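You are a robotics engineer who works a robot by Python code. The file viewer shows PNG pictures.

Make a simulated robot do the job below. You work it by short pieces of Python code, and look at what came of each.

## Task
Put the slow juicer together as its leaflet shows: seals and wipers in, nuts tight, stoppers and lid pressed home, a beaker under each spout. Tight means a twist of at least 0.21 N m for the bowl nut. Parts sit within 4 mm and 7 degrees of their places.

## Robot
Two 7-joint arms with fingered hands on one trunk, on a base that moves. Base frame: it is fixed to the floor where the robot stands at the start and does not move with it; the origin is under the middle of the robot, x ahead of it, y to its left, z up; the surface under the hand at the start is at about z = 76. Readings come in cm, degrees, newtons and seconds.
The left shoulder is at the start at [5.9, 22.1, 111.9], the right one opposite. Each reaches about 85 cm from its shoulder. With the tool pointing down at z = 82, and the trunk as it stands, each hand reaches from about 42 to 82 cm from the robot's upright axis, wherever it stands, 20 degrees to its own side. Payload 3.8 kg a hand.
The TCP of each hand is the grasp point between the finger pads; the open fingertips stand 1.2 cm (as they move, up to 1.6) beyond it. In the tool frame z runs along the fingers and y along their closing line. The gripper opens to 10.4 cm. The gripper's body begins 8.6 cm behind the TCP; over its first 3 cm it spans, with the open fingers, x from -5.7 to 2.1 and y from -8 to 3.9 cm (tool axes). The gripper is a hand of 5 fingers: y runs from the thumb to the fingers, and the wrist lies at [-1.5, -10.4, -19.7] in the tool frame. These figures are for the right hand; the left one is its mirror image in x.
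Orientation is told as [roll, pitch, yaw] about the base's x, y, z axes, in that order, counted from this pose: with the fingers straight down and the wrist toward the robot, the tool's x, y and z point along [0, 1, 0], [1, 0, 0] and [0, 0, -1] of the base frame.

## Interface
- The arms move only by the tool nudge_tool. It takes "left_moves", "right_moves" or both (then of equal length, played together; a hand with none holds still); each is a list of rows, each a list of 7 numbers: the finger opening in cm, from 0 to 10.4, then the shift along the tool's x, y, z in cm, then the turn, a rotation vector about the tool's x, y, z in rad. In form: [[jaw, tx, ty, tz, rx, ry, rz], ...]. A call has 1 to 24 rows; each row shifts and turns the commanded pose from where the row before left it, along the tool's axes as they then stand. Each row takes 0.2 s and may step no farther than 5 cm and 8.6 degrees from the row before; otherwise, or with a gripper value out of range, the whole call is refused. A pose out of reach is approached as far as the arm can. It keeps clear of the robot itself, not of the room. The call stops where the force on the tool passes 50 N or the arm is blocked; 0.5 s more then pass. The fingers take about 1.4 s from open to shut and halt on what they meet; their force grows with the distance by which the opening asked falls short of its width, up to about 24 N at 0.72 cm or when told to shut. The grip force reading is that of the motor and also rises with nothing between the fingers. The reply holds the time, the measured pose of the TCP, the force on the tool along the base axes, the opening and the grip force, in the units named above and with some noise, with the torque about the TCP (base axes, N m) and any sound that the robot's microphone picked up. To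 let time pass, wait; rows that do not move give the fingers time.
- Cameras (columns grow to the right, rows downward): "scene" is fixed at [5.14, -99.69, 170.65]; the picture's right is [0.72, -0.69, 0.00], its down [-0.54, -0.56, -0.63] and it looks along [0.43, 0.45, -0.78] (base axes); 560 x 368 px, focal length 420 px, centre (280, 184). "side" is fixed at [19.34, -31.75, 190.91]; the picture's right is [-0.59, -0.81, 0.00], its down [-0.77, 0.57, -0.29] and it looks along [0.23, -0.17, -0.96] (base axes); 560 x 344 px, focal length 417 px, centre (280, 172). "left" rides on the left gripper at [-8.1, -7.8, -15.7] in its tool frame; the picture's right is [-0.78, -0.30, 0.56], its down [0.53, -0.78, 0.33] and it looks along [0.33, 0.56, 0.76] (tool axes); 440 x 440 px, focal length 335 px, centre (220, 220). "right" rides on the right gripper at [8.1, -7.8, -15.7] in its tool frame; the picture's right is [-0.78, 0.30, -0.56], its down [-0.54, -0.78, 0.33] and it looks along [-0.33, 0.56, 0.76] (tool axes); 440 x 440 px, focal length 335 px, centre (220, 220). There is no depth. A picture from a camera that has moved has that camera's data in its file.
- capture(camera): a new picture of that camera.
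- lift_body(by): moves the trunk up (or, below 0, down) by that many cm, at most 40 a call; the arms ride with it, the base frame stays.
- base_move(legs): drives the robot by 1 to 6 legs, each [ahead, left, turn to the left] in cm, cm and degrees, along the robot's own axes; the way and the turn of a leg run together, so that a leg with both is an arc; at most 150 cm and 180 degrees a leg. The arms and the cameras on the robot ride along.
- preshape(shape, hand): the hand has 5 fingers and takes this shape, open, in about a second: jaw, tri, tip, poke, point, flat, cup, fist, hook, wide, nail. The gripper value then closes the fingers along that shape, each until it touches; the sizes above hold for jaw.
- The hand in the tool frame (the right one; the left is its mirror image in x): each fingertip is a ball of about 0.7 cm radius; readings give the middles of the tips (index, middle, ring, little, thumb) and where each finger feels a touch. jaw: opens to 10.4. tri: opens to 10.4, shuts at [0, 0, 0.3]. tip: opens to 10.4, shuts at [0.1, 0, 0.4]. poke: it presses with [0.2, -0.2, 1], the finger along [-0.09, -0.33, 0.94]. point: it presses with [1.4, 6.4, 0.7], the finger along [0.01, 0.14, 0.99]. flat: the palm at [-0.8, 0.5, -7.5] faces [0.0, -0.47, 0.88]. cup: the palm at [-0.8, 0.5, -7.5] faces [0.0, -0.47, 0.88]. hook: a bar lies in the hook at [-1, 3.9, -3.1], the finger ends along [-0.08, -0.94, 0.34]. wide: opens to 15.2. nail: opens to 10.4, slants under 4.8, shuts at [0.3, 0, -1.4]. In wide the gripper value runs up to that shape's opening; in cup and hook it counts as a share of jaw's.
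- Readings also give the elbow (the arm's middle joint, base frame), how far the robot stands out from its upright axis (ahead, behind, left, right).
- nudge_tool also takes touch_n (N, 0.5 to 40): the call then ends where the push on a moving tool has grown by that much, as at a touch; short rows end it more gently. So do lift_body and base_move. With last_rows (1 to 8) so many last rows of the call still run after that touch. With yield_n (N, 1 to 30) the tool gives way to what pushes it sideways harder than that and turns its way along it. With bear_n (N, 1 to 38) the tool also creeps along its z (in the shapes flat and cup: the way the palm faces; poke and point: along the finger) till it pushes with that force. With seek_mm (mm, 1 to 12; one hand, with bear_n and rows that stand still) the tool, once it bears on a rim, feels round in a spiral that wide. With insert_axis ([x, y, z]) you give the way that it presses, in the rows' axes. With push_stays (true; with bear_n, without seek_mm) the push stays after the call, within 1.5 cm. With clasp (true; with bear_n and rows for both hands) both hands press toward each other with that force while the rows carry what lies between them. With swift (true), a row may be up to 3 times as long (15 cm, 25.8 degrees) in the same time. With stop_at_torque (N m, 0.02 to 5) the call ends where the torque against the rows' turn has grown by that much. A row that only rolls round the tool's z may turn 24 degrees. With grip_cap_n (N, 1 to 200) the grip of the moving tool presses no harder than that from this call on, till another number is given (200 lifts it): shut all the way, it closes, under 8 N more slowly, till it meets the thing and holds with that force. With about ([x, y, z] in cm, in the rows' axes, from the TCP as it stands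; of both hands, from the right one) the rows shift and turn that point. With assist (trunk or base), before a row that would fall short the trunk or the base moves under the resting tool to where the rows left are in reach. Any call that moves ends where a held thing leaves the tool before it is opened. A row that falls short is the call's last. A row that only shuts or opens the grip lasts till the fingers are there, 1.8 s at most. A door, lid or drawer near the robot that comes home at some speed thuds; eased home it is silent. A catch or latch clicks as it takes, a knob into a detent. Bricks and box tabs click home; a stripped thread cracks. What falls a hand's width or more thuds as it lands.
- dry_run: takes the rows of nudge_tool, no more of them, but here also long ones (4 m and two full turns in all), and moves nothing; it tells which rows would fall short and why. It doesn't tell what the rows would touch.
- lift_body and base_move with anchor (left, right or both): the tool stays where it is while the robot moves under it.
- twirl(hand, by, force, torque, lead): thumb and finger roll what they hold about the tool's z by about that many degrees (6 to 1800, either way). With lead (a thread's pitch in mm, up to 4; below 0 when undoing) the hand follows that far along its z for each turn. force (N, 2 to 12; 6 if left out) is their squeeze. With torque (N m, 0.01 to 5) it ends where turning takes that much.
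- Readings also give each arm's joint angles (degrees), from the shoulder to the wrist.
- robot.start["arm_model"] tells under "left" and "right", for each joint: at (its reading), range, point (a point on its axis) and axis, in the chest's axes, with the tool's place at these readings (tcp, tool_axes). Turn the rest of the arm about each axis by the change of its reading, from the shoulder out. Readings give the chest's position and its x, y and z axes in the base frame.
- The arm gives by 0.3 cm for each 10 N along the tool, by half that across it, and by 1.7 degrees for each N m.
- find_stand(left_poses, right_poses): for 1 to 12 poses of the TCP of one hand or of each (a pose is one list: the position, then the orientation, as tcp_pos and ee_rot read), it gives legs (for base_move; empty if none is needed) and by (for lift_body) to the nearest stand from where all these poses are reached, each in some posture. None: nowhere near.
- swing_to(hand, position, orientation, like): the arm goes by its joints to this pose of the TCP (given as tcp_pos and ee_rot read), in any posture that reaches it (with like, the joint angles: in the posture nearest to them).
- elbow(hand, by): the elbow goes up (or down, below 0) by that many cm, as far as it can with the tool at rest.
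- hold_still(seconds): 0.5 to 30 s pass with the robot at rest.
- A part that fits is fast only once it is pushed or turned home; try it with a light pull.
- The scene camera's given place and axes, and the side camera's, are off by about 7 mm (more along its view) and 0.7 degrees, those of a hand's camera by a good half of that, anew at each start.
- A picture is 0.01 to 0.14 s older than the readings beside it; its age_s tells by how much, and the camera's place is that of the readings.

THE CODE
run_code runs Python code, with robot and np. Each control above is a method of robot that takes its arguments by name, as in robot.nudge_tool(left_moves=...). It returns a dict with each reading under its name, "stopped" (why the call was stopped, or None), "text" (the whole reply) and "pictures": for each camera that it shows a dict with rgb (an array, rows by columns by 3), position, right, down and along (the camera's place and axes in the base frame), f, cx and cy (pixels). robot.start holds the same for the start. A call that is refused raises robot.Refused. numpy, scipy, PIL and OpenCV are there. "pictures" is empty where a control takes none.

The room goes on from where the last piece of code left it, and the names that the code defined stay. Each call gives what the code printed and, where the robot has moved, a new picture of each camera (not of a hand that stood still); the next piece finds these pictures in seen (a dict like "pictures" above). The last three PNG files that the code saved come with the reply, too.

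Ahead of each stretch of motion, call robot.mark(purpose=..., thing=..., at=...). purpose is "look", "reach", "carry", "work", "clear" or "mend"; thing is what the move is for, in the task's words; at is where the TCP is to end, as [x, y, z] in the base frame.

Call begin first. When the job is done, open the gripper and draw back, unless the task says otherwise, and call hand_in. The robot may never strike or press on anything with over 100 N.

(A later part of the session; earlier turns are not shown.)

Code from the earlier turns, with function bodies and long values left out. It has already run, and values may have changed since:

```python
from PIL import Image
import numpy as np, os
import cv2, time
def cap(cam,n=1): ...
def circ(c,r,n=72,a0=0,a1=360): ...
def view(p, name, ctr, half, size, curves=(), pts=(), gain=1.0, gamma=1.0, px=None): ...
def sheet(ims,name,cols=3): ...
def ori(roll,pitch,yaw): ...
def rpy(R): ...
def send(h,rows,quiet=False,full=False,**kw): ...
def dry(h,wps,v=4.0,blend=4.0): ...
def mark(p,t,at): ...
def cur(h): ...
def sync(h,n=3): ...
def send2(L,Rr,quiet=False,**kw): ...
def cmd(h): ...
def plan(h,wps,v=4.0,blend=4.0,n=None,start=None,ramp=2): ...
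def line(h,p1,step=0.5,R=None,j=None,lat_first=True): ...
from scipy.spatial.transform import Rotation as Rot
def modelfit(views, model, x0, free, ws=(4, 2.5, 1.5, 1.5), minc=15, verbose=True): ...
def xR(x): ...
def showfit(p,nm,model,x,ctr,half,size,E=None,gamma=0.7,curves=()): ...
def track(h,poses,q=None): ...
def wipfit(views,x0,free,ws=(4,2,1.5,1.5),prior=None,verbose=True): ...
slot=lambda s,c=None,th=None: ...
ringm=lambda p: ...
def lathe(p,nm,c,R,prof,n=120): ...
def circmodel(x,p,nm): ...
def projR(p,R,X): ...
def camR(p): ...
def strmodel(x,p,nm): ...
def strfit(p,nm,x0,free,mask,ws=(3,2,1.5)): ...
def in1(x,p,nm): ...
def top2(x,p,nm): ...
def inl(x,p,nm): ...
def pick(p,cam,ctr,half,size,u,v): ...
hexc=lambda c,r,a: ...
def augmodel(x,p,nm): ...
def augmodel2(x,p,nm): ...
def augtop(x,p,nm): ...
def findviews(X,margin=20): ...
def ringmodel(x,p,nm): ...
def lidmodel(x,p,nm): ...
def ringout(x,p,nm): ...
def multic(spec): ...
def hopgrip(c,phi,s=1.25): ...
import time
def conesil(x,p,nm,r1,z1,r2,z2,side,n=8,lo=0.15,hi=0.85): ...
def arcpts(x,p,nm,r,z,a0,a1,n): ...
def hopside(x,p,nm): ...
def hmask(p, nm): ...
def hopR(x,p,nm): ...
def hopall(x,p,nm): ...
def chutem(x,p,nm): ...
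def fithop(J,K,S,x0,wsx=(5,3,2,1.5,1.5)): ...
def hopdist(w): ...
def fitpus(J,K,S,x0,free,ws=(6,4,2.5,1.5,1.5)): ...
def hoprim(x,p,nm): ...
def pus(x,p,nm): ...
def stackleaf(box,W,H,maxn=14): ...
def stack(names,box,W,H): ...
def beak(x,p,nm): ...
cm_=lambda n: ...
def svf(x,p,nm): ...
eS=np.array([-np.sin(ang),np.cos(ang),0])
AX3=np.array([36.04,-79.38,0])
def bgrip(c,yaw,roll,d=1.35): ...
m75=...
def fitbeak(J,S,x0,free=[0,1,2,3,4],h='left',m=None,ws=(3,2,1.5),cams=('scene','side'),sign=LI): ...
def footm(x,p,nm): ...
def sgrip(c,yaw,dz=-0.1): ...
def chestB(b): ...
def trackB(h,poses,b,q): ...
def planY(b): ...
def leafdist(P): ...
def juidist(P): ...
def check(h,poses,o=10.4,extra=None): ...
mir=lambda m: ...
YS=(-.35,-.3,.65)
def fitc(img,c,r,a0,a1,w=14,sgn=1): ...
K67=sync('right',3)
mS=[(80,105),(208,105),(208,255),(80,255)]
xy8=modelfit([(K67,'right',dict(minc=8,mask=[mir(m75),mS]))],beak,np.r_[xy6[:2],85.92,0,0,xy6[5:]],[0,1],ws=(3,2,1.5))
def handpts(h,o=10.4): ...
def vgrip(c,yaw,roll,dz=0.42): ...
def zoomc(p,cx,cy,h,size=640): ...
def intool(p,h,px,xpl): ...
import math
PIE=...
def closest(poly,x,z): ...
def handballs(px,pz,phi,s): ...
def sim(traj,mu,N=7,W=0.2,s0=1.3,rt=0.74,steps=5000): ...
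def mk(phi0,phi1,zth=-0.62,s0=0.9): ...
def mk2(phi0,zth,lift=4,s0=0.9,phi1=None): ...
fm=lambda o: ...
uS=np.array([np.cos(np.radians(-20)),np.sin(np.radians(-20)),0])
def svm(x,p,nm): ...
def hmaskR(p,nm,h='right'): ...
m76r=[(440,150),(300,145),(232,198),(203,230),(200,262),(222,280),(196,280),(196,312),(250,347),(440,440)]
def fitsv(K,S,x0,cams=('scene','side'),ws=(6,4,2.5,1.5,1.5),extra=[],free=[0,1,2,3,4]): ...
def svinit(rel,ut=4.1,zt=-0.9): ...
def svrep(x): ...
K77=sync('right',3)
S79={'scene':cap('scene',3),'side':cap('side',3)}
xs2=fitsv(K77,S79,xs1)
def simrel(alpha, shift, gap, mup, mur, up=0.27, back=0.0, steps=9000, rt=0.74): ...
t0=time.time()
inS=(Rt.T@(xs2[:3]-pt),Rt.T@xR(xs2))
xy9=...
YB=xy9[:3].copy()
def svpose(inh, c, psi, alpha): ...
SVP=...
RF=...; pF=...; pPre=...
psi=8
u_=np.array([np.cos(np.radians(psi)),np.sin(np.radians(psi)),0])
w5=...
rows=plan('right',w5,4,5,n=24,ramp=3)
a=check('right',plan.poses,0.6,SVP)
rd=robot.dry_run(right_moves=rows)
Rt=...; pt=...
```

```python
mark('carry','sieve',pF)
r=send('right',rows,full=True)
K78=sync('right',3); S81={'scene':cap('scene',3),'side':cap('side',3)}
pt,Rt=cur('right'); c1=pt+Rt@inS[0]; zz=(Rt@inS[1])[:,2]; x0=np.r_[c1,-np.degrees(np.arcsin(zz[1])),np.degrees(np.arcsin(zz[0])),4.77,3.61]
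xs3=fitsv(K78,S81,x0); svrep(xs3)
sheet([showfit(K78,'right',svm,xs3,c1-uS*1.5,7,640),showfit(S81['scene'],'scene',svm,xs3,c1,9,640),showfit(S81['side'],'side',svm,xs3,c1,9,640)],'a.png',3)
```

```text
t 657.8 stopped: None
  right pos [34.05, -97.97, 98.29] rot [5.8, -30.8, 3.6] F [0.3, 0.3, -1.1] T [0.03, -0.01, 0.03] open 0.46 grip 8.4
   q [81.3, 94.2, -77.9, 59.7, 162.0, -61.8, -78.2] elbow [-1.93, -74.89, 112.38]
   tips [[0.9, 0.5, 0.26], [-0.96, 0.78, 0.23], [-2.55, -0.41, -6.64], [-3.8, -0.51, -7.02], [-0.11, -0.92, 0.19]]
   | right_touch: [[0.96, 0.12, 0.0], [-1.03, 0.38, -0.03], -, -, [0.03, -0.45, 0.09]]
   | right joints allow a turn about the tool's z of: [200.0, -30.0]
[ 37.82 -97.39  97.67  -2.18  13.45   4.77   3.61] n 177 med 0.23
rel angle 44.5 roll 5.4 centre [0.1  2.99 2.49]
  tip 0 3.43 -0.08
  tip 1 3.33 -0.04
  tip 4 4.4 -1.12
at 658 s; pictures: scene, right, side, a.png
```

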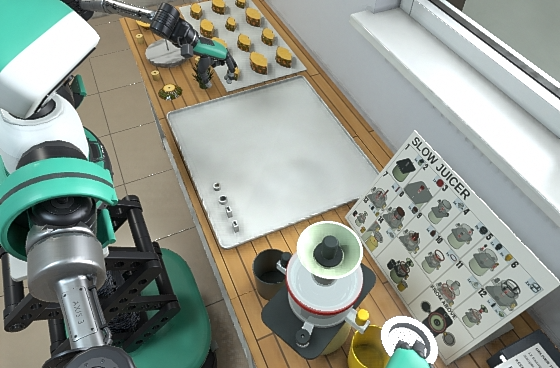

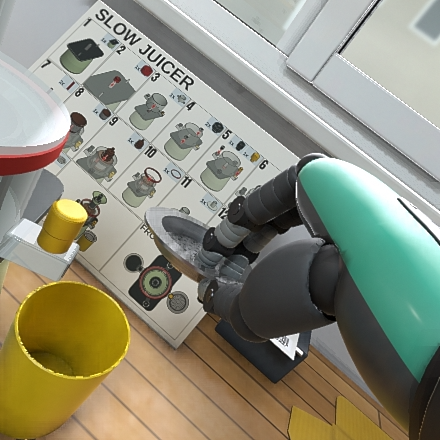

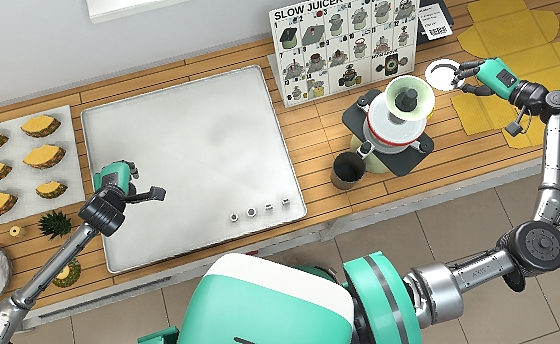

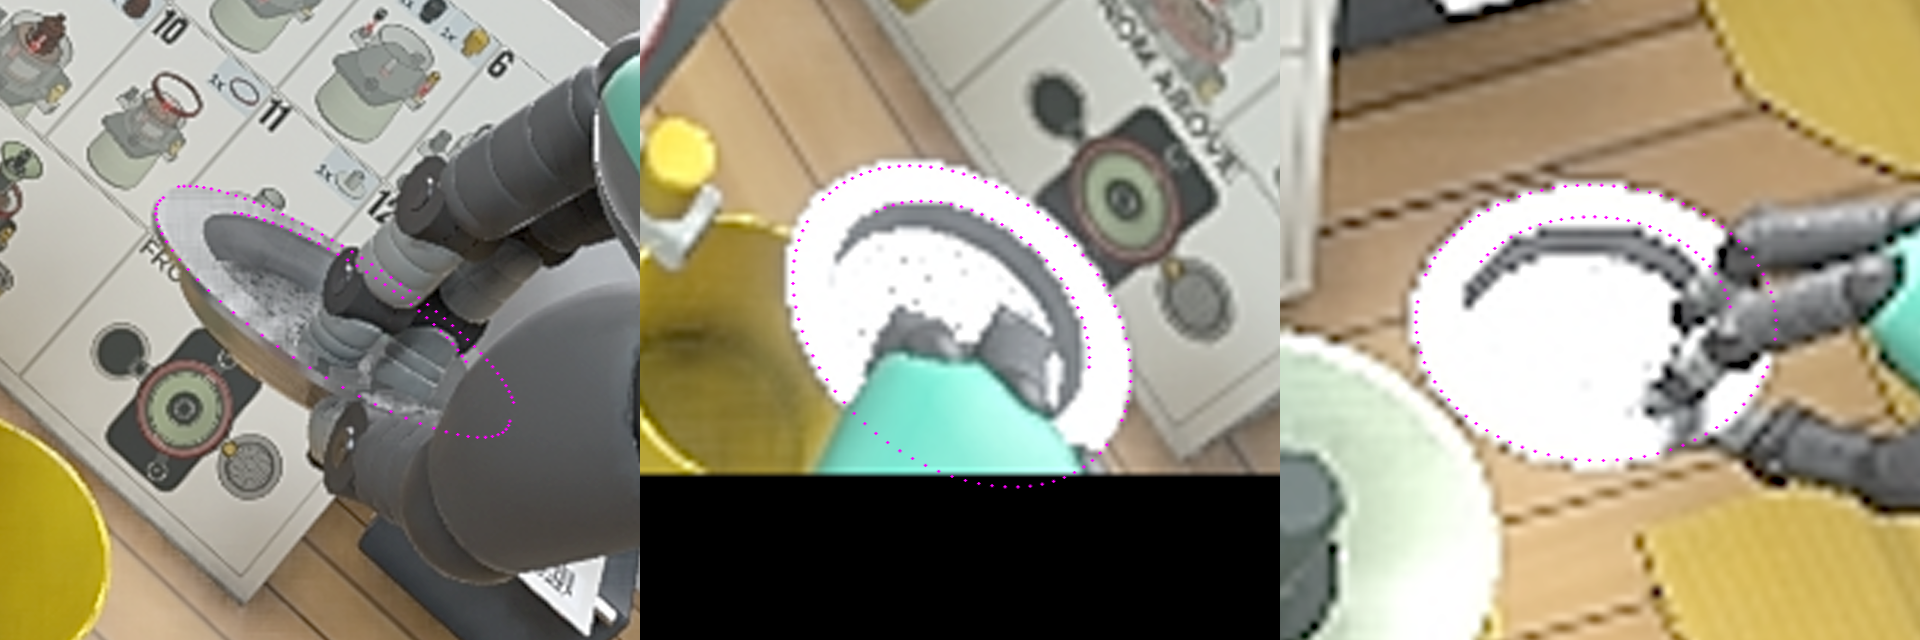

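```python
def beakrim(x,p,nm):
    parts=[arcpts(x,p,nm,x[5],0,95,265,44)]
    for s in (1,-1): parts+=[conesil(x,p,nm,x[5],0,x[6],x[7],s,14,.08,.9)]
    parts+=[arcpts(x,p,nm,x[6],x[7],-55,55,14)]
    return np.concatenate([a for a,b in parts]),np.concatenate([b for a,b in parts])
edge=[[(-500,-500),(3,-500),(3,900),(-500,900)],[(-500,437),(900,437),(900,900),(-500,900)]]
xyA=modelfit([(K78,'right',dict(minc=8,mask=edge+[[(0,215),(85,215),(85,284),(0,284)]]))],beakrim,xy9,[0,1],ws=(3,2,1.5))
xyB=modelfit([(K78,'right',dict(minc=8,mask=edge+[[(0,215),(85,215),(85,284),(0,284)]])),(S79['scene'],'scene',dict(minc=10,ws=.5,wt=.8,mask=[[(350,305),(372,305),(372,335),(350,340)],[(0,366),(560,366),(560,500),(0,500)]]))],beakrim,xy9,[0,1,2,5],ws=(3,2,1.5))
xs4=fitsv(K78,S81,x0,cams=('side',),ws=(4,2.5,1.5,1.5)); svrep(xs4)
xs5=fitsv(K78,S81,x0,cams=(),ws=(4,2.5,1.5,1.5)); svrep(xs5)
a=zoomc(K77,195,255,60,640); b=zoomc(K78,195,255,60,640)
sheet([a,b,showfit(K78,'right',beakrim,xyA,xyA[:3]-[0,0,3],8,640)],'a.png',3)
```

```text
[ 37.18 -92.9   85.92   0.     0.     4.35   3.86  -9.91] n 49 med 0.16
[ 36.87 -92.87  86.33   0.     0.     4.25   3.86  -9.91] n 89 med 0.16
[ 37.87 -97.41  97.66  -2.35  13.38   4.77   3.61] n 114 med 0.19
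rel angle 44.5 roll 5.6 centre [0.08 3.02 2.52]
  tip 0 3.48 -0.07
  tip 1 3.36 -0.04
  tip 4 4.44 -1.11
[ 37.5  -97.41  97.87  -2.44  13.54   4.77   3.61] n 54 med 0.15
rel angle 44.7 roll 5.7 centre [0.14 2.81 2.15]
  tip 0 3.08 -0.2
  tip 1 3.0 -0.17
  tip 4 4.04 -1.25
at 658 s; pictures: a.png
```

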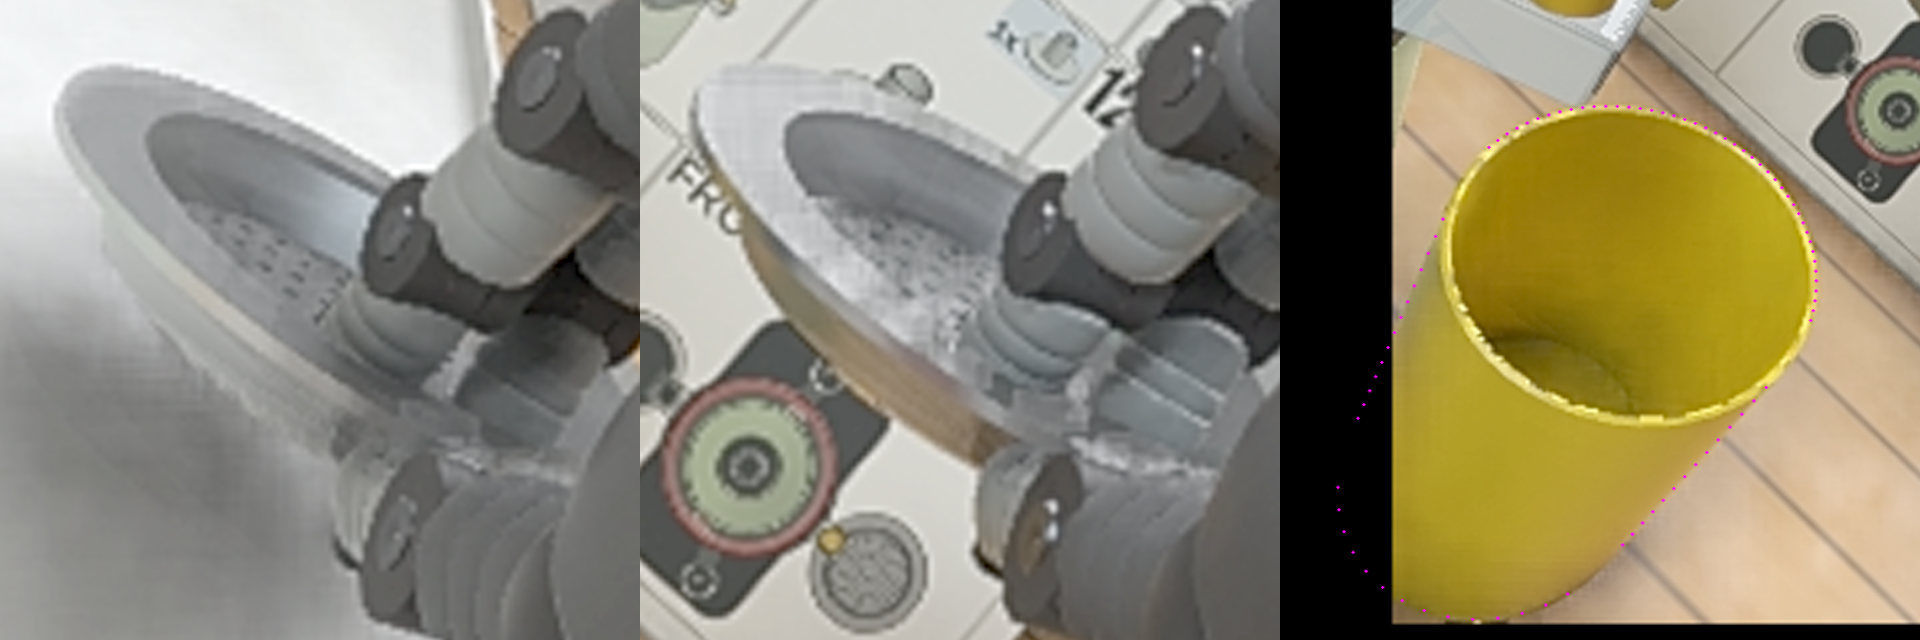

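```python
pt,Rt=cur('right'); pc,Rc_=cmd('right'); print(pt,pc)
xm=xs5.copy(); xm[:3]=0.5*(xs5[:3]+(pt+Rt@inS[0])); inS2=(Rt.T@(xm[:3]-pt),Rt.T@xR(xm)); print(inS[0],inS2[0])
YB2=np.array([37.12,-92.86,85.92]); cF=np.r_[YB2[:2],87.35]+u_*0.15
pF,RF=svpose(inS2,cF,psi,15); pPre,_=svpose(inS2,cF-eS*4.4+[0,0,1.45],psi,15); print(pF,rpy(RF))
w6=[(pPre,RF,0),(pF+[0,0,1.4],RF,0)]
rows=plan('right',w6,1.2,1.2); a=check('right',plan.poses,0.6,SVP); print(len(rows),np.round(a[:,1],1))
print('lowest',[round((p+SVP@R.T)[:,2].min(),2) for p,R in plan.poses[-7:]])
rd=robot.dry_run(right_moves=rows); print(rd['text'].split('\n')[0])
if 'every row' in rd['text'] and a[:,1].min()>0.6:
    r=send('right',rows,full=True)
    K79=sync('right',3); S82={'scene':cap('scene',3),'side':cap('side',3)}
    pt,Rt=cur('right'); c1=pt+Rt@inS2[0]; zz=(Rt@inS2[1])[:,2]; x0=np.r_[c1,-np.degrees(np.arcsin(zz[1])),np.degrees(np.arcsin(zz[0])),4.77,3.61]; print(np.round(x0,2))
    sheet([showfit(K79,'right',svm,x0,c1-[0,0,2],8,900,curves=[circ(YB2,4.35)]),showfit(S82['scene'],'scene',svm,x0,c1,8,900,curves=[circ(YB2,4.35)])],'a.png',3)
```

```text
[ 34.03 -97.98  98.26] [ 33.95 -97.91  98.22]
[0.1  2.9  2.34] [0.12 2.85 2.25]
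[ 33.72 -93.42  87.88] [  6.27 -29.45   3.41]
leaflet 13.6 @ 8 juicer 0.7 @ 11 of 14
14 [3.4 3.1 2.7 2.7 2.6 2.4 2.4 2.3 2.2 1.6 0.8 0.7 0.7 0.7]
lowest [np.float64(87.57), np.float64(86.73), np.float64(86.43), np.float64(86.41), np.float64(86.4), np.float64(86.39), np.float64(86.39)]
right hand would fall short: row 8 (row 8: joint 3, 5 at its end (1 is at the shoulder); short by 1.2 cm and 0.0 degrees; another posture of the arm reaches the last pose; with assist the robot looks for a place from which the rows are in reach)
at 658 s; pictures: scene, side
```

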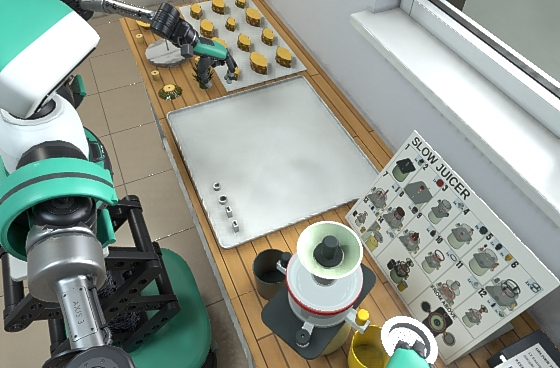

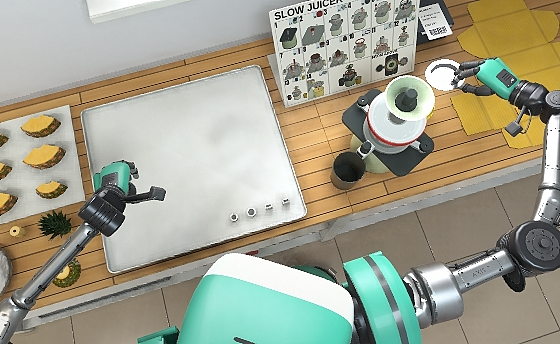

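```python
for ps in (4,0,-4,12):
    uu=np.array([np.cos(np.radians(ps)),np.sin(np.radians(ps)),0]); cF_=np.r_[YB2[:2],87.35]+uu*0.15
    pF_,RF_=svpose(inS2,cF_,ps,15); pP_,_=svpose(inS2,cF_-eS*4.4+[0,0,1.45],ps,15)
    rows_=plan('right',[(pP_,RF_,0),(pF_+[0,0,1.4],RF_,0),(pF_,RF_,0),(pF_-uu*3+[0,0,1.5],RF_,0)],1.2,1.2); print(ps,end=' '); a=check('right',plan.poses[:-3],0.6,None)
    rd=robot.dry_run(right_moves=rows_); print('   ',rd['text'].split('\n')[0][:130])
    T=track('right',plan.poses); print('   ',np.round(T[8][1]),np.round(T[-4][1]))
```

```text
4 leaflet 19.2 @ 8 juicer 1.5 @ 12 of 15
    every row is in reach
    [ 142.   98. -144.   63.  161.  -53.  -83.] [ 138.  109. -133.   78.  146.  -50.  -75.]
0 leaflet 19.3 @ 8 juicer 1.5 @ 12 of 15
    every row is in reach
    [ 127.  100. -129.   69.  161.  -47.  -81.] [ 137.  113. -130.   83.  141.  -45.  -70.]
-4 leaflet 19.4 @ 8 juicer 1.4 @ 12 of 15
    every row is in reach
    [ 133.  104. -131.   75.  151.  -42.  -73.] [ 135.  115. -128.   88.  137.  -40.  -64.]
12 leaflet 18.9 @ 8 juicer 1.7 @ 12 of 15
    right hand would fall short: row 6, 7, 8 (row 6: joint 3, 5 at its end (1 is at the shoulder); short by 1.2 cm and 1.0 degrees; an
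    [ 142.   95. -144.   61.  161.  -59.  -86.] [ 137.  100. -139.   66.  161.  -59.  -87.]
at 658 s; pictures: scene, side
```

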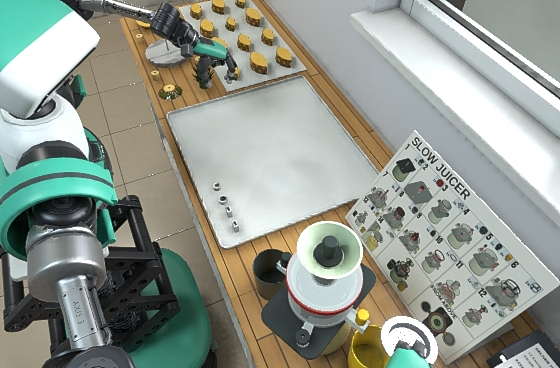

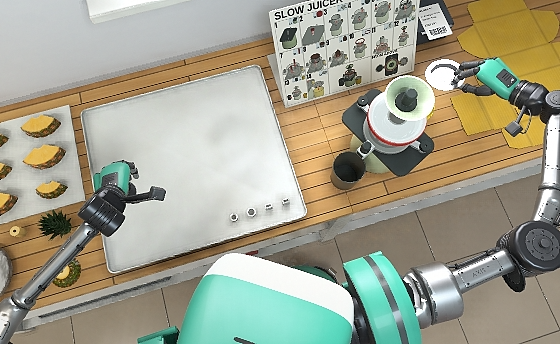

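```python
psi=-2; u_=np.array([np.cos(np.radians(psi)),np.sin(np.radians(psi)),0])
cF=np.r_[YB2[:2],87.35]+u_*0.15
pF,RF=svpose(inS2,cF,psi,15); pPre,_=svpose(inS2,cF-eS*4.2+[0,0,1.6],psi,15); print(pF,rpy(RF))
w6=[(pPre+[0,0,4],RF,0),(pPre,RF,0),(pF+[0,0,1.45],RF,0)]
rows=plan('right',w6,1.1,1.2); a=check('right',plan.poses,0.6,SVP); print(len(rows),np.round(a[:,1],1))
rd=robot.dry_run(right_moves=rows); print(rd['text'].split('\n')[0])
if 'every row' in rd['text'] and a[:,1].min()>0.55:
    r=send('right',rows,full=True)
    K79=sync('right',3); S82={'scene':cap('scene',3),'side':cap('side',3)}
    pt,Rt=cur('right'); c1=pt+Rt@inS2[0]; zz=(Rt@inS2[1])[:,2]; x0=np.r_[c1,-np.degrees(np.arcsin(zz[1])),np.degrees(np.arcsin(zz[0])),4.77,3.61]; print(np.round(x0,2))
    sheet([showfit(K79,'right',svm,x0,c1-[0,0,2],8,900,curves=[circ(YB2,4.35)]),showfit(S82['scene'],'scene',svm,x0,c1,8,900,curves=[circ(YB2,4.35)])],'a.png',3)
```

```text
[ 33.67 -92.82  87.88] [  6.27 -29.45  -6.59]
leaflet 13.6 @ 9 juicer 0.6 @ 11 of 15
15 [3.5 3.1 2.6 2.5 2.5 2.4 2.2 2.2 2.2 1.9 1.2 0.6 0.6 0.7 0.7]
every row is in reach
t 661.3 stopped: None
  right pos [33.69, -92.92, 89.42] rot [6.5, -29.6, -6.5] F [0.0, -0.5, -0.9] T [0.0, 0.08, 0.03] open 0.45 grip 7.5
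   q [115.1, 107.8, -117.3, 85.4, 155.2, -37.6, -75.2] elbow [-8.17, -71.82, 108.76]
   tips [[0.9, 0.5, 0.26], [-0.96, 0.78, 0.23], [-2.55, -0.41, -6.64], [-3.8, -0.51, -7.02], [-0.11, -0.92, 0.19]]
   | right_touch: [[1.0, 0.22, -0.01], [-1.06, 0.46, -0.03], -, -, [0.01, -0.41, 0.08]]
   | right joints allow a turn about the tool's z of: [30.0, -40.0]
[ 37.23 -92.9   88.94   0.61  14.96   4.77   3.61]
at 661 s; pictures: scene, right, side, a.png
```

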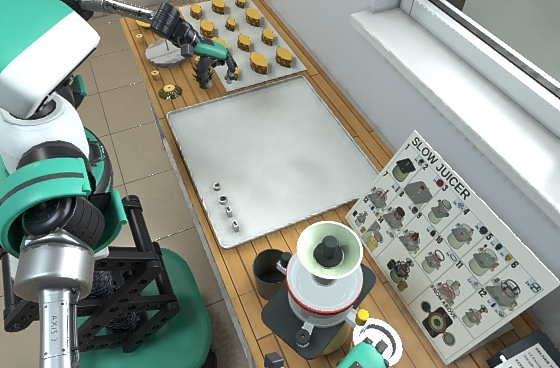

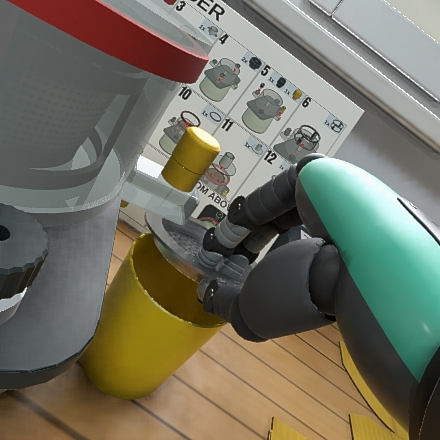

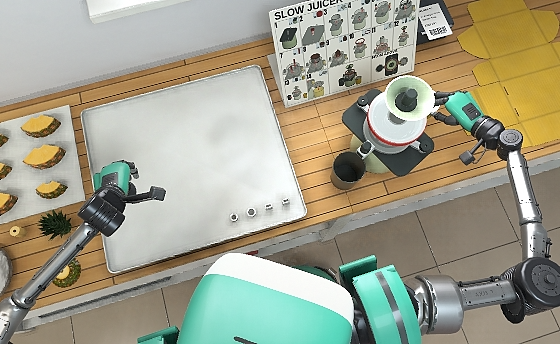

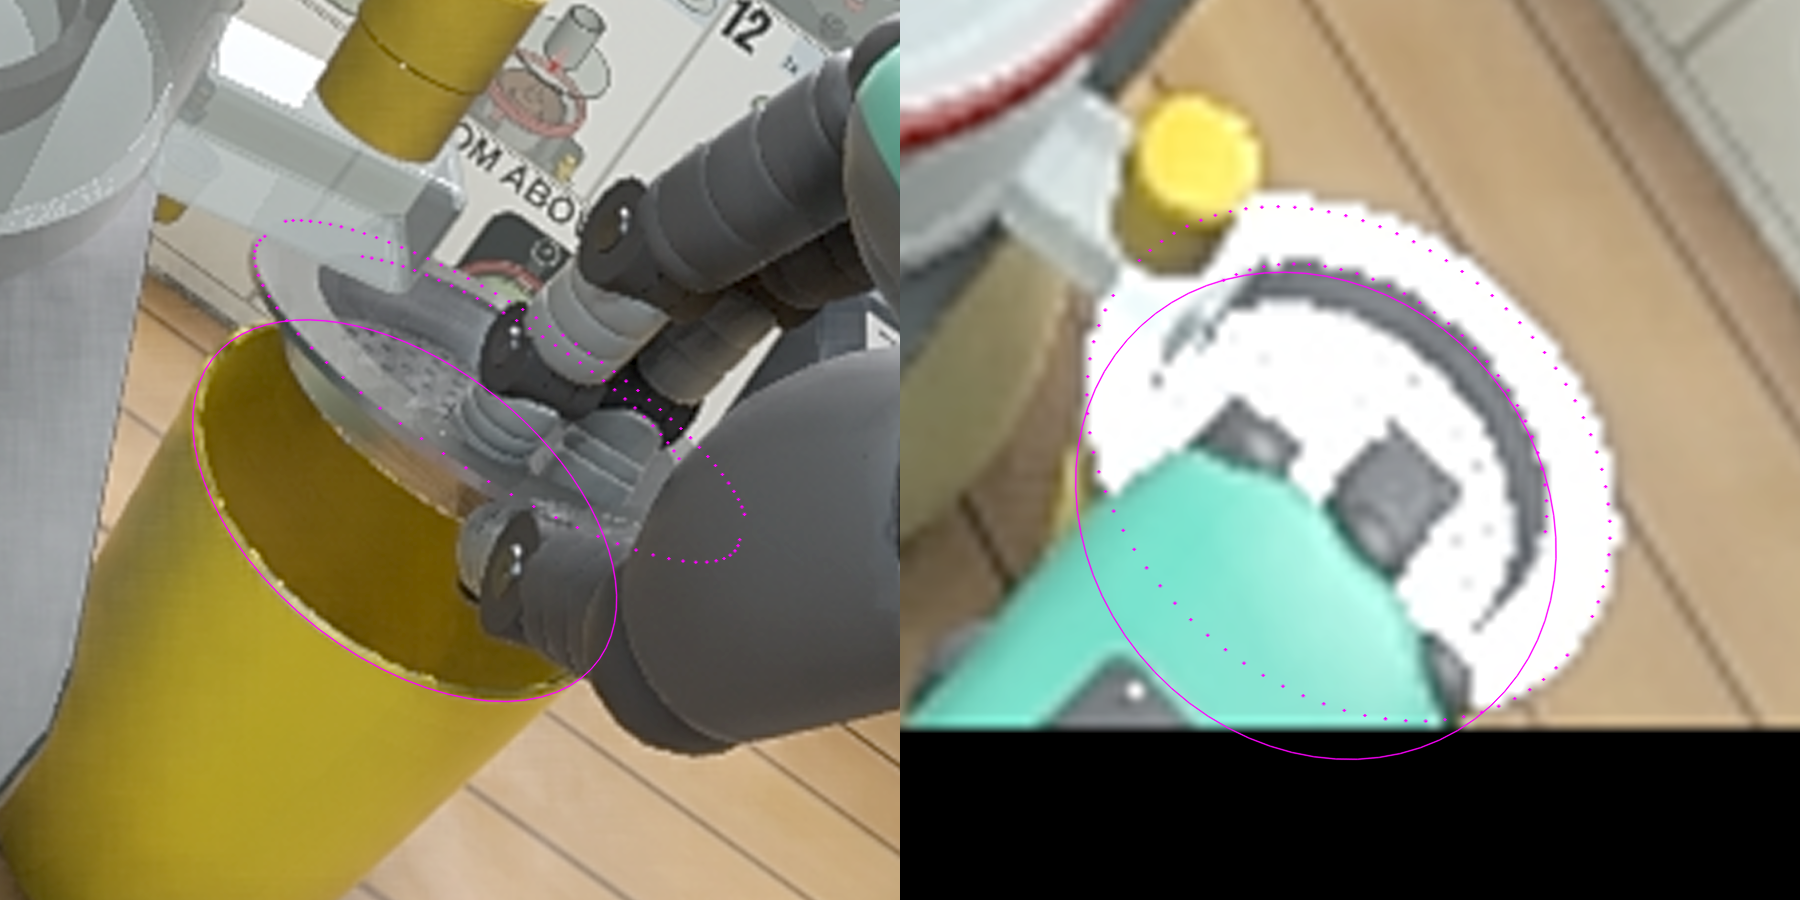

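```python
def rimn(x,p,nm):
    parts=[arcpts(x,p,nm,x[5],-0.03,-100,130,50)]
    for s in (1,-1): parts+=[conesil(x,p,nm,x[5],0,x[6],x[7],s,14,.08,.9)]
    parts+=[arcpts(x,p,nm,x[6],x[7],-55,55,14)]
    return np.concatenate([a for a,b in parts]),np.concatenate([b for a,b in parts])
mk_=[m76r,[(142,205),(240,205),(240,300),(190,290),(150,250)],[(0,200),(115,200),(100,330),(80,370),(0,400)]]
xyC=modelfit([(K79,'right',dict(minc=8,mask=mk_))],rimn,np.r_[YB2,0,0,4.3,3.86,-9.91],[0,1,2,5],ws=(3,2,1.5))
xyD=modelfit([(K79,'right',dict(minc=8,mask=mk_))],rimn,np.r_[YB2,0,0,4.3,3.86,-9.91],[0,1],ws=(3,2,1.5))
spm=[[(120,150),(200,190),(200,228),(120,205)]]
xs6=fitsv(K79,S82,x0,cams=('scene',),extra=spm,ws=(3,2,1.5)); svrep(xs6)
xs7=fitsv(K79,S82,x0,cams=(),extra=spm,ws=(3,2,1.5),free=[0,1,3,4]); svrep(xs7)
sheet([showfit(K79,'right',rimn,xyD,YB2-[0,0,2],8,900),showfit(K79,'right',svm,xs6,c1,6,900)],'a.png',3)
```

```text
[ 36.92 -92.7   86.29   0.     0.     4.27   3.86  -9.91] n 53 med 0.24
[ 37.11 -92.82  85.92   0.     0.     4.3    3.86  -9.91] n 52 med 0.17
[ 37.26 -92.88  89.05  -0.1   13.84   4.77   3.61] n 87 med 0.18
rel angle 43.5 roll 6.3 centre [0.15 2.93 2.16]
  tip 0 3.17 -0.21
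  tip 1 3.09 -0.2
  tip 4 4.15 -1.25
[ 37.3  -92.92  88.94   0.46  14.7    4.77   3.61] n 22 med 0.13
rel angle 44.4 roll 5.8 centre [0.11 2.91 2.28]
  tip 0 3.24 -0.16
  tip 1 3.14 -0.14
  tip 4 4.2 -1.2
at 661 s; pictures: a.png
```

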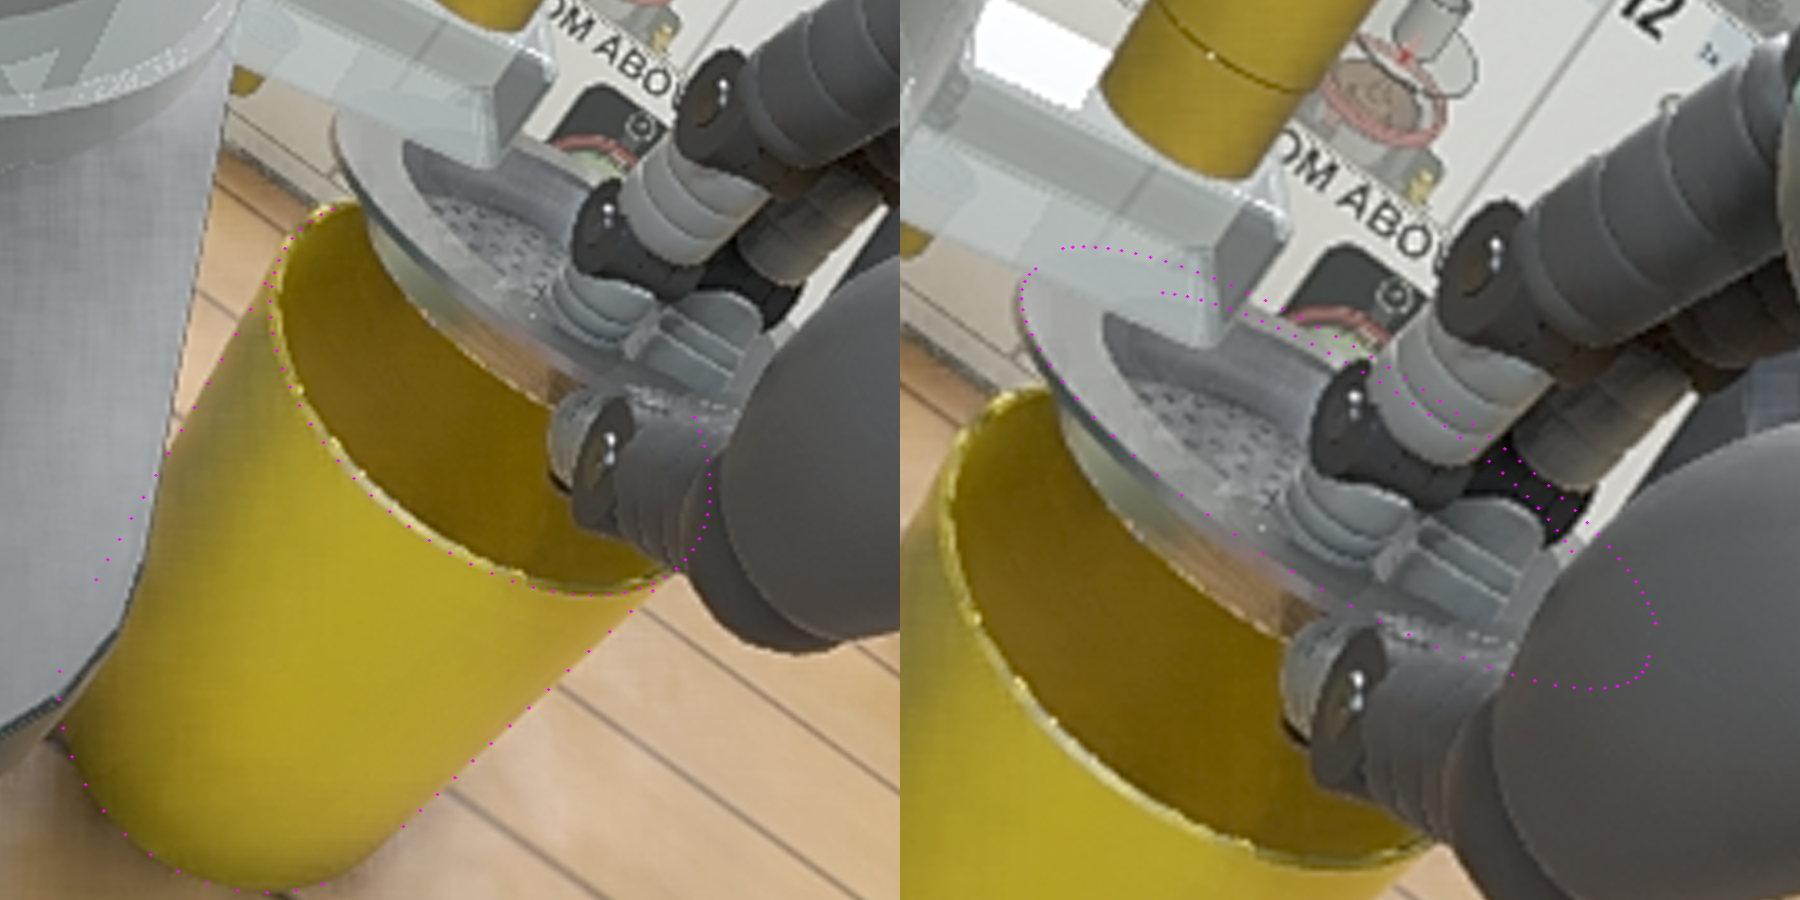

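```python
p1,R1=cmd('right')
r=send('right',line('right',p1+[0,0.04,-1.6],step=0.27),full=True)
K80=sync('right',3); S83={'scene':cap('scene',3),'side':cap('side',3)}
pt,Rt=cur('right'); c1=pt+Rt@inS2[0]; zz=(Rt@inS2[1])[:,2]; x0=np.r_[c1,-np.degrees(np.arcsin(zz[1])),np.degrees(np.arcsin(zz[0])),4.77,3.61]; print(np.round(x0,2))
nail=pt+Rt@np.array([0,-1.15,1.1]); print('nail',nail,np.hypot(*(nail[:2]-xyD[:2])))
sheet([view(K80,'right',c1-[1,0,1],6,900,gamma=.8,curves=[circ(xyD[:3],4.3)],pts=[nail]),showfit(S83['scene'],'scene',svm,x0,c1,8,900,curves=[circ(xyD[:3],4.3)])],'a.png',3)
```

```text
t 662.7 stopped: None
  right pos [33.8, -92.82, 87.97] rot [6.5, -29.6, -6.4] F [-0.2, -0.5, -0.4] T [-0.02, 0.03, 0.0] open 0.42 grip 7.5
   q [117.3, 107.5, -120.9, 84.5, 157.3, -37.2, -78.1] elbow [-7.74, -71.6, 108.54]
   tips [[0.9, 0.5, 0.26], [-0.84, 0.82, 0.24], [-2.55, -0.41, -6.64], [-3.8, -0.51, -7.02], [-0.04, -0.95, 0.2]]
   | right_touch: [[0.94, 0.17, 0.01], [-0.97, 0.33, -0.05], -, -, [-0.02, -0.41, 0.15]]
   | right joints allow a turn about the tool's z of: [30.0, -30.0]
[ 37.27 -92.9   87.35   0.58  14.98   4.77   3.61]
nail [ 33.23 -92.68  86.37] 3.8859250463978117
at 663 s; pictures: scene, right, side, a.png
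```

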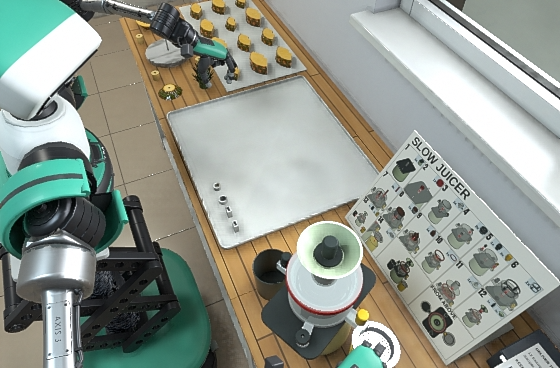

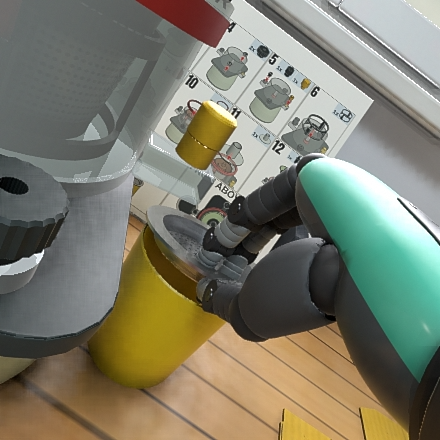

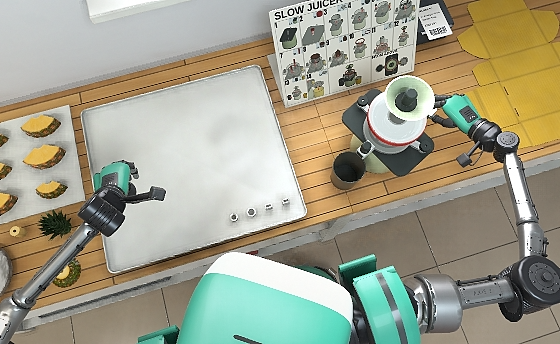

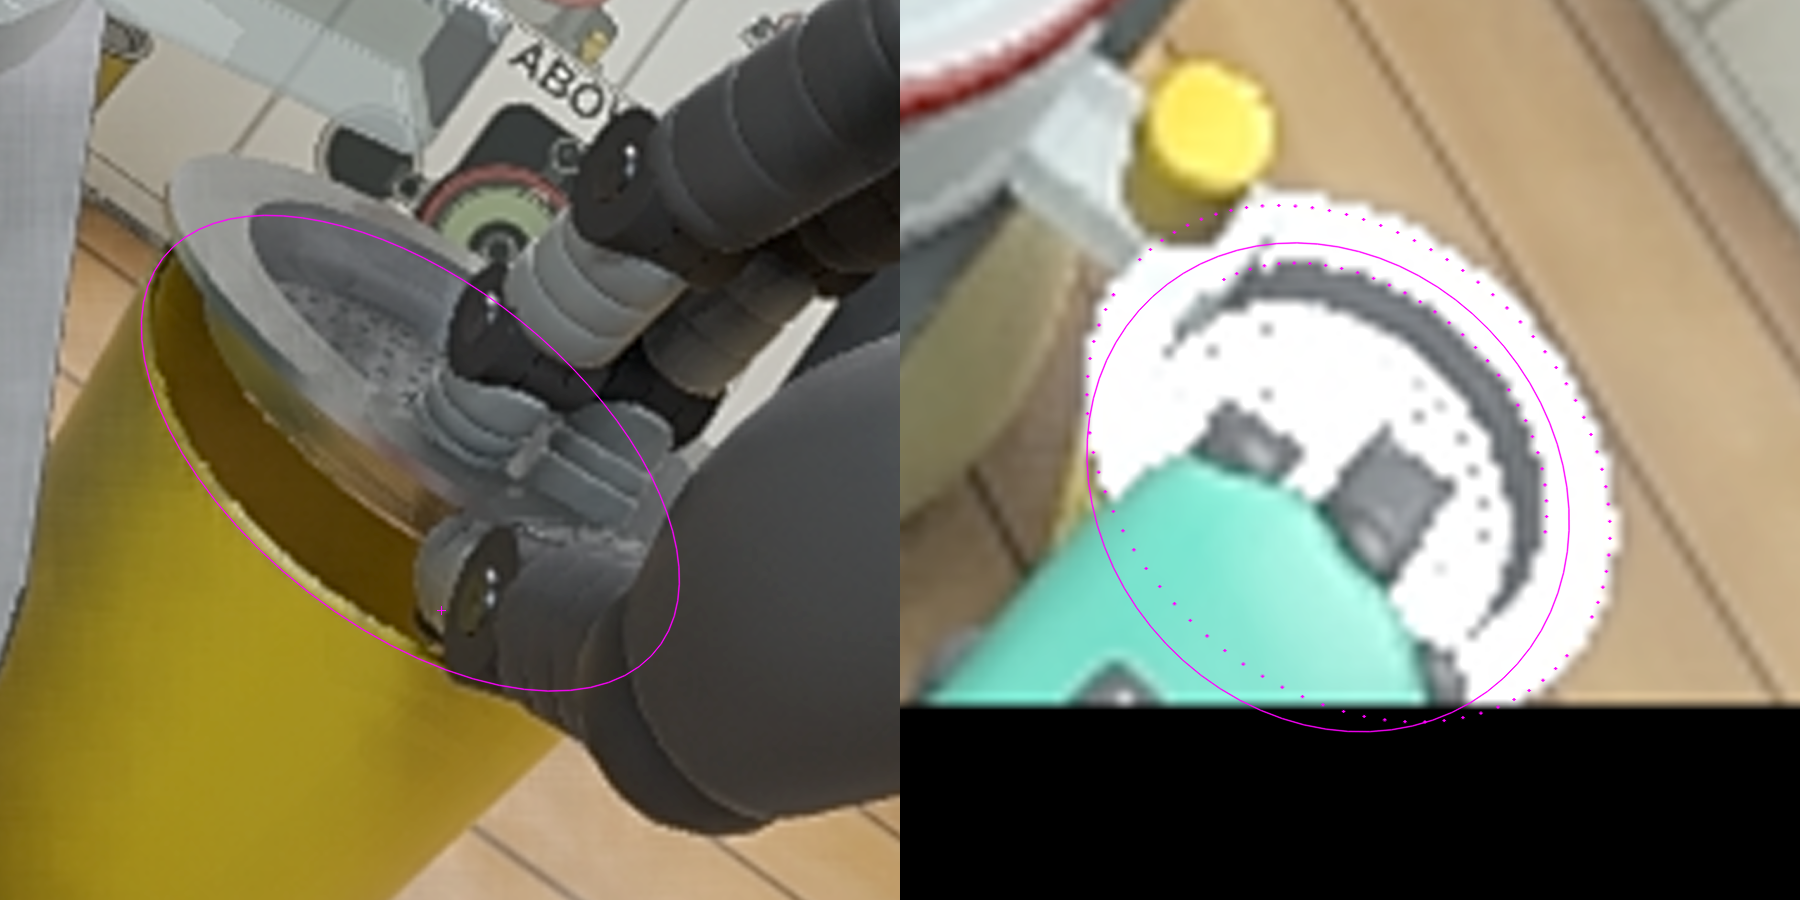

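```python
p1,R1=cmd('right'); rows=[]
up=R1.T@np.array([0,0,1.]); bk=R1.T@(-u_)
for j,dz,db in ((0.9,0.12,0),(1.4,0.1,0),(1.9,0.08,0),(2.4,0.06,0),(2.9,0.05,0.05),(3.4,0.04,0.1),(3.8,0.04,0.15),(3.8,0.0,0.15)):
    rows.append([j,*map(float,up*dz+bk*db),0,0,0])
mark('clear','sieve',p1-u_*8+[0,0,10])
r=send('right',rows,full=True)
K81=sync('right',3); S84={'scene':cap('scene',3),'side':cap('side',3)}
x0=np.r_[xyD[:2],86.12,0,0,4.77,3.61]
sheet([view(K81,'right',x0[:3]-[1,0,0],7,900,gamma=.8,curves=[circ(xyD[:3],4.3)]),showfit(S84['scene'],'scene',svm,x0,x0[:3],8,900)],'a.png',3)
```

```text
t 665.5 stopped: None
  right pos [33.4, -92.9, 88.21] rot [6.5, -29.6, -6.4] F [0.3, -0.7, 0.8] T [0.03, -0.03, 0.01] open 3.85 grip 0.1
   q [116.6, 108.3, -119.4, 85.0, 156.2, -37.8, -77.1] elbow [-8.06, -71.79, 108.27]
   tips [[0.81, 2.63, 0.42], [-0.73, 2.66, 0.39], [-2.51, -0.73, -5.52], [-3.57, -0.86, -6.21], [0.04, -2.7, 0.33]]
   | right joints allow a turn about the tool's z of: [30.0, -30.0]
at 666 s; pictures: scene, right, side, a.png
```

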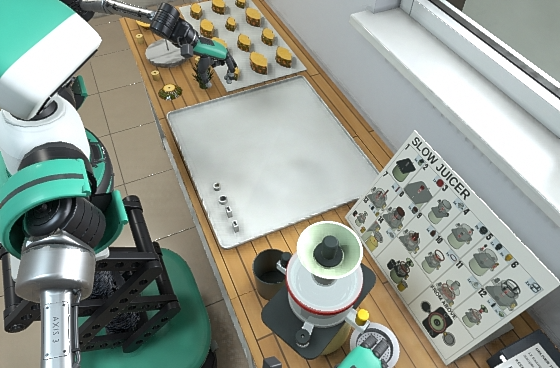

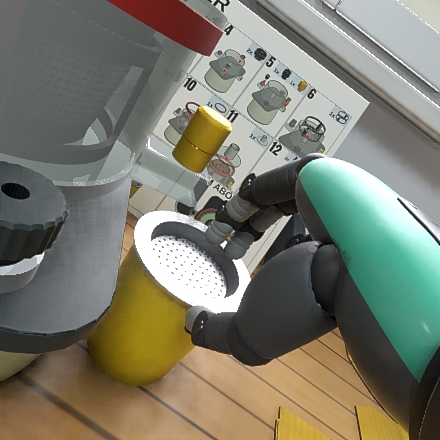

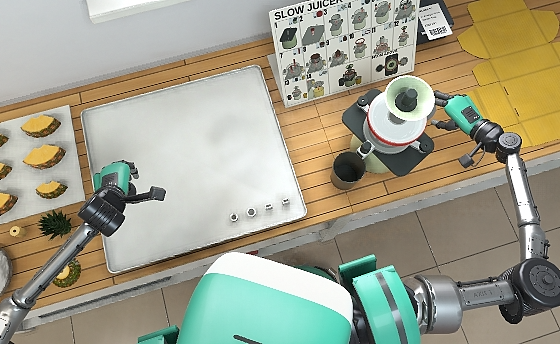

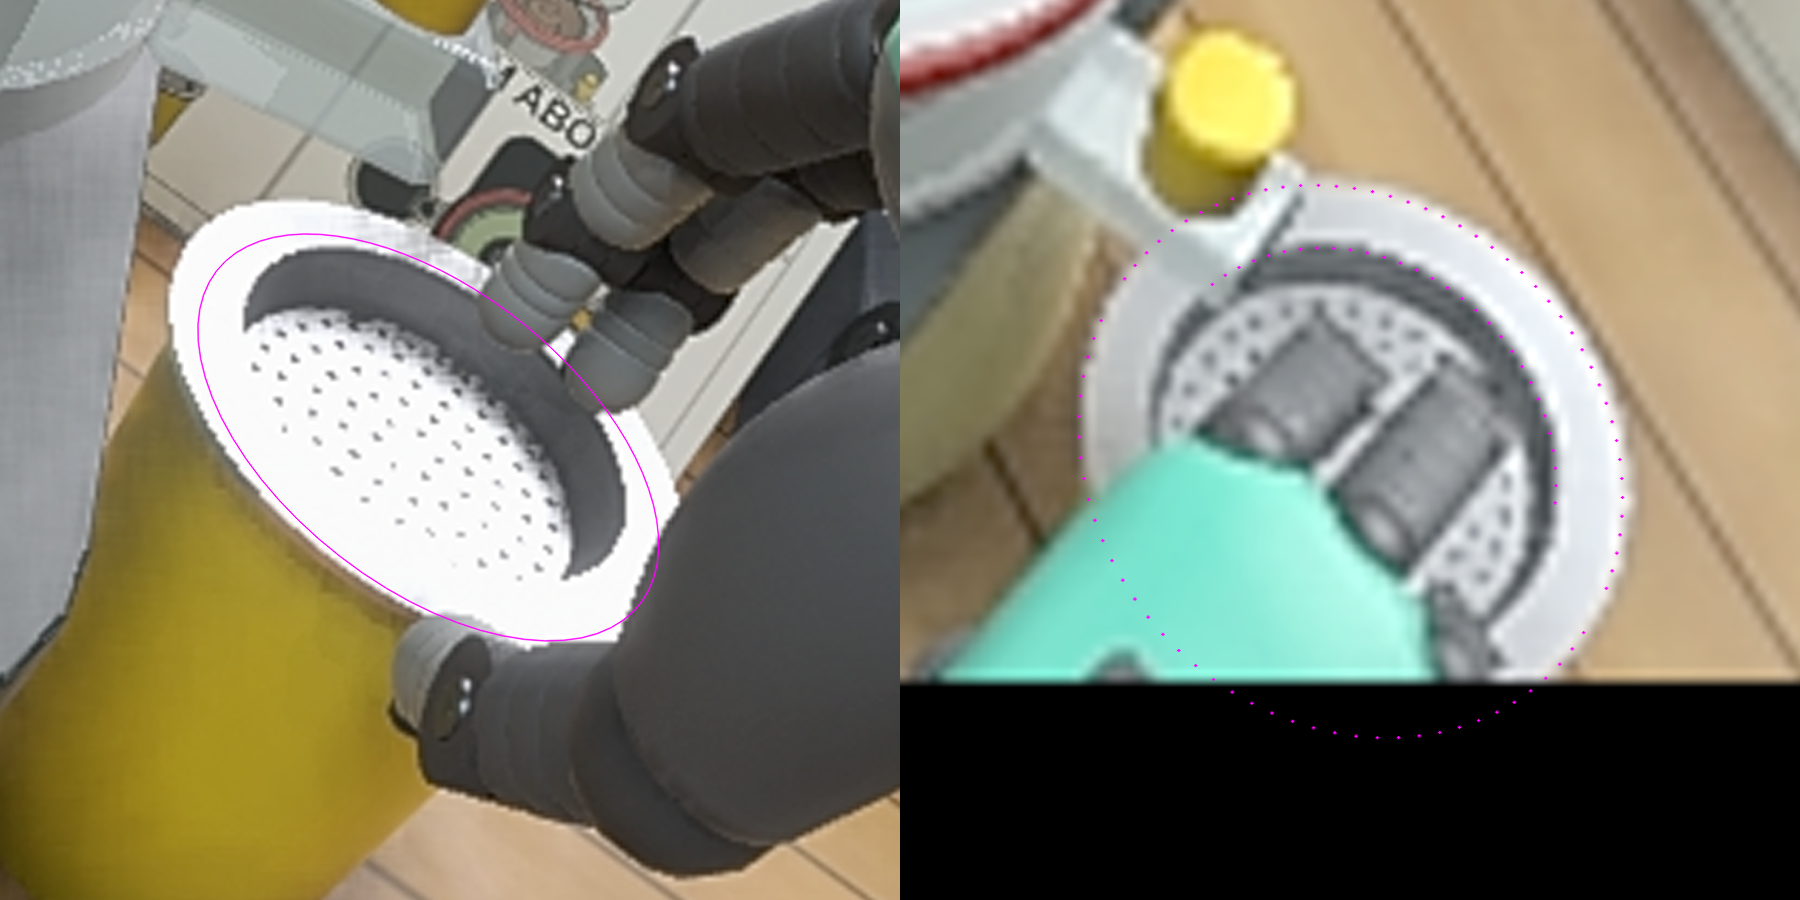

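```python
m81=[(440,150),(300,145),(235,195),(205,222),(205,245),(230,262),(250,262),(240,310),(185,303),(183,335),(230,365),(440,440)]
xs8=modelfit([(K81,'right',dict(minc=7,mask=[m81])),(S84['scene'],'scene',dict(minc=7,ws=.45,wt=.7,mask=hmaskR(S84['scene'],'scene')+[[(350,305),(372,305),(372,335),(350,340)],[(0,366),(560,366),(560,500),(0,500)]]))],svm,x0,[0,1,2,3,4],ws=(4,2.5,1.5,1.5))
xs9=modelfit([(K81,'right',dict(minc=7,mask=[m81]))],svm,x0,[0,1],ws=(4,2.5,1.5,1.5))
def bodym(x,p,nm):
    parts=[conesil(x,p,nm,x[5],0,x[6],x[7],s,14,.15,.9) for s in (1,-1)]+[arcpts(x,p,nm,x[6],x[7],-70,70,24)]
    return np.concatenate([a for a,b in parts]),np.concatenate([b for a,b in parts])
for K in (K79,K81): modelfit([(K,'right',dict(minc=8,mask=[m81,[(0,200),(125,200),(108,320),(80,350),(0,400)]]))],bodym,xyD,[0,1],ws=(3,2,1.5))
p1,R1=cmd('right')
wR=[(p1-R1[:,2]*4-eS*0.5,R1,4.2),((26,-96.5,98),ori(4,-24,-10),8),((23,-97,104),ori(0,-15,-15),10.4)]
Rr=plan('right',wR,2.2,3); a=check('right',plan.poses,4); a=check('right',plan.poses[3:],10.4)
pl,Rl=cmd('left'); L=[[min(10.4,4+1.0*(i+1)),0,0,0,0,0,0] for i in range(len(Rr))]
rd=robot.dry_run(right_moves=Rr); print(len(Rr),rd['text'].split('\n')[0])
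if 'every row' in rd['text']:
    mark('clear','sieve',(23,-97,104))
    r=send2(L,Rr)
    K82=sync('right',4); S85={'scene':cap('scene',5),'side':cap('side',5)}
    Image.fromarray(cv2.resize(K82['rgb'],None,fx=2,fy=2,interpolation=cv2.INTER_CUBIC)).save('a.png')
    sheet([view(S85['scene'],'scene',np.r_[AX3[:2],93],21,950),view(S85['side'],'side',np.r_[AX3[:2],93],21,950)],'b.png',2)
```

```text
[ 37.27 -92.75  86.19   0.62   1.15   4.77   3.61] n 120 med 0.17
[ 37.29 -92.76  86.12   0.     0.     4.77   3.61] n 49 med 0.17
[ 37.12 -92.81  85.92   0.     0.     4.3    3.86  -9.91] n 31 med 0.27
[ 37.16 -92.72  85.92   0.     0.     4.3    3.86  -9.91] n 29 med 0.13
leaflet 20.0 @ 0 juicer 1.4 @ 0 of 12
leaflet 22.4 @ 0 juicer 3.3 @ 0 of 9
12 every row is in reach
t 668.3 stopped: None
  left pos [58.99, -18.55, 96.96] rot [-0.1, 0.0, -18.9] F [0.0, 0.0, 0.1] T [0.02, -0.01, 0.03] open 9.53 grip 0.0
   q [105.7, 72.6, -85.5, 131.4, 65.9, -77.0, 60.7] elbow [39.82, 17.25, 112.75]
  right pos [23.11, -97.0, 104.05] rot [0.1, -15.1, -14.9] F [-0.6, -0.7, -0.1] T [0.03, 0.03, 0.02] open 9.72 grip 0.2
   q [94.3, 116.5, -72.7, 87.8, 121.2, -58.1, -36.9] elbow [-11.74, -69.43, 113.72]
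   | left joints allow a turn about the tool's z of: [220.0, -120.0]
   | right joints allow a turn about the tool's z of: [130.0, -70.0]
at 677 s; pictures: scene, right, left, side, a.png, b.png
```

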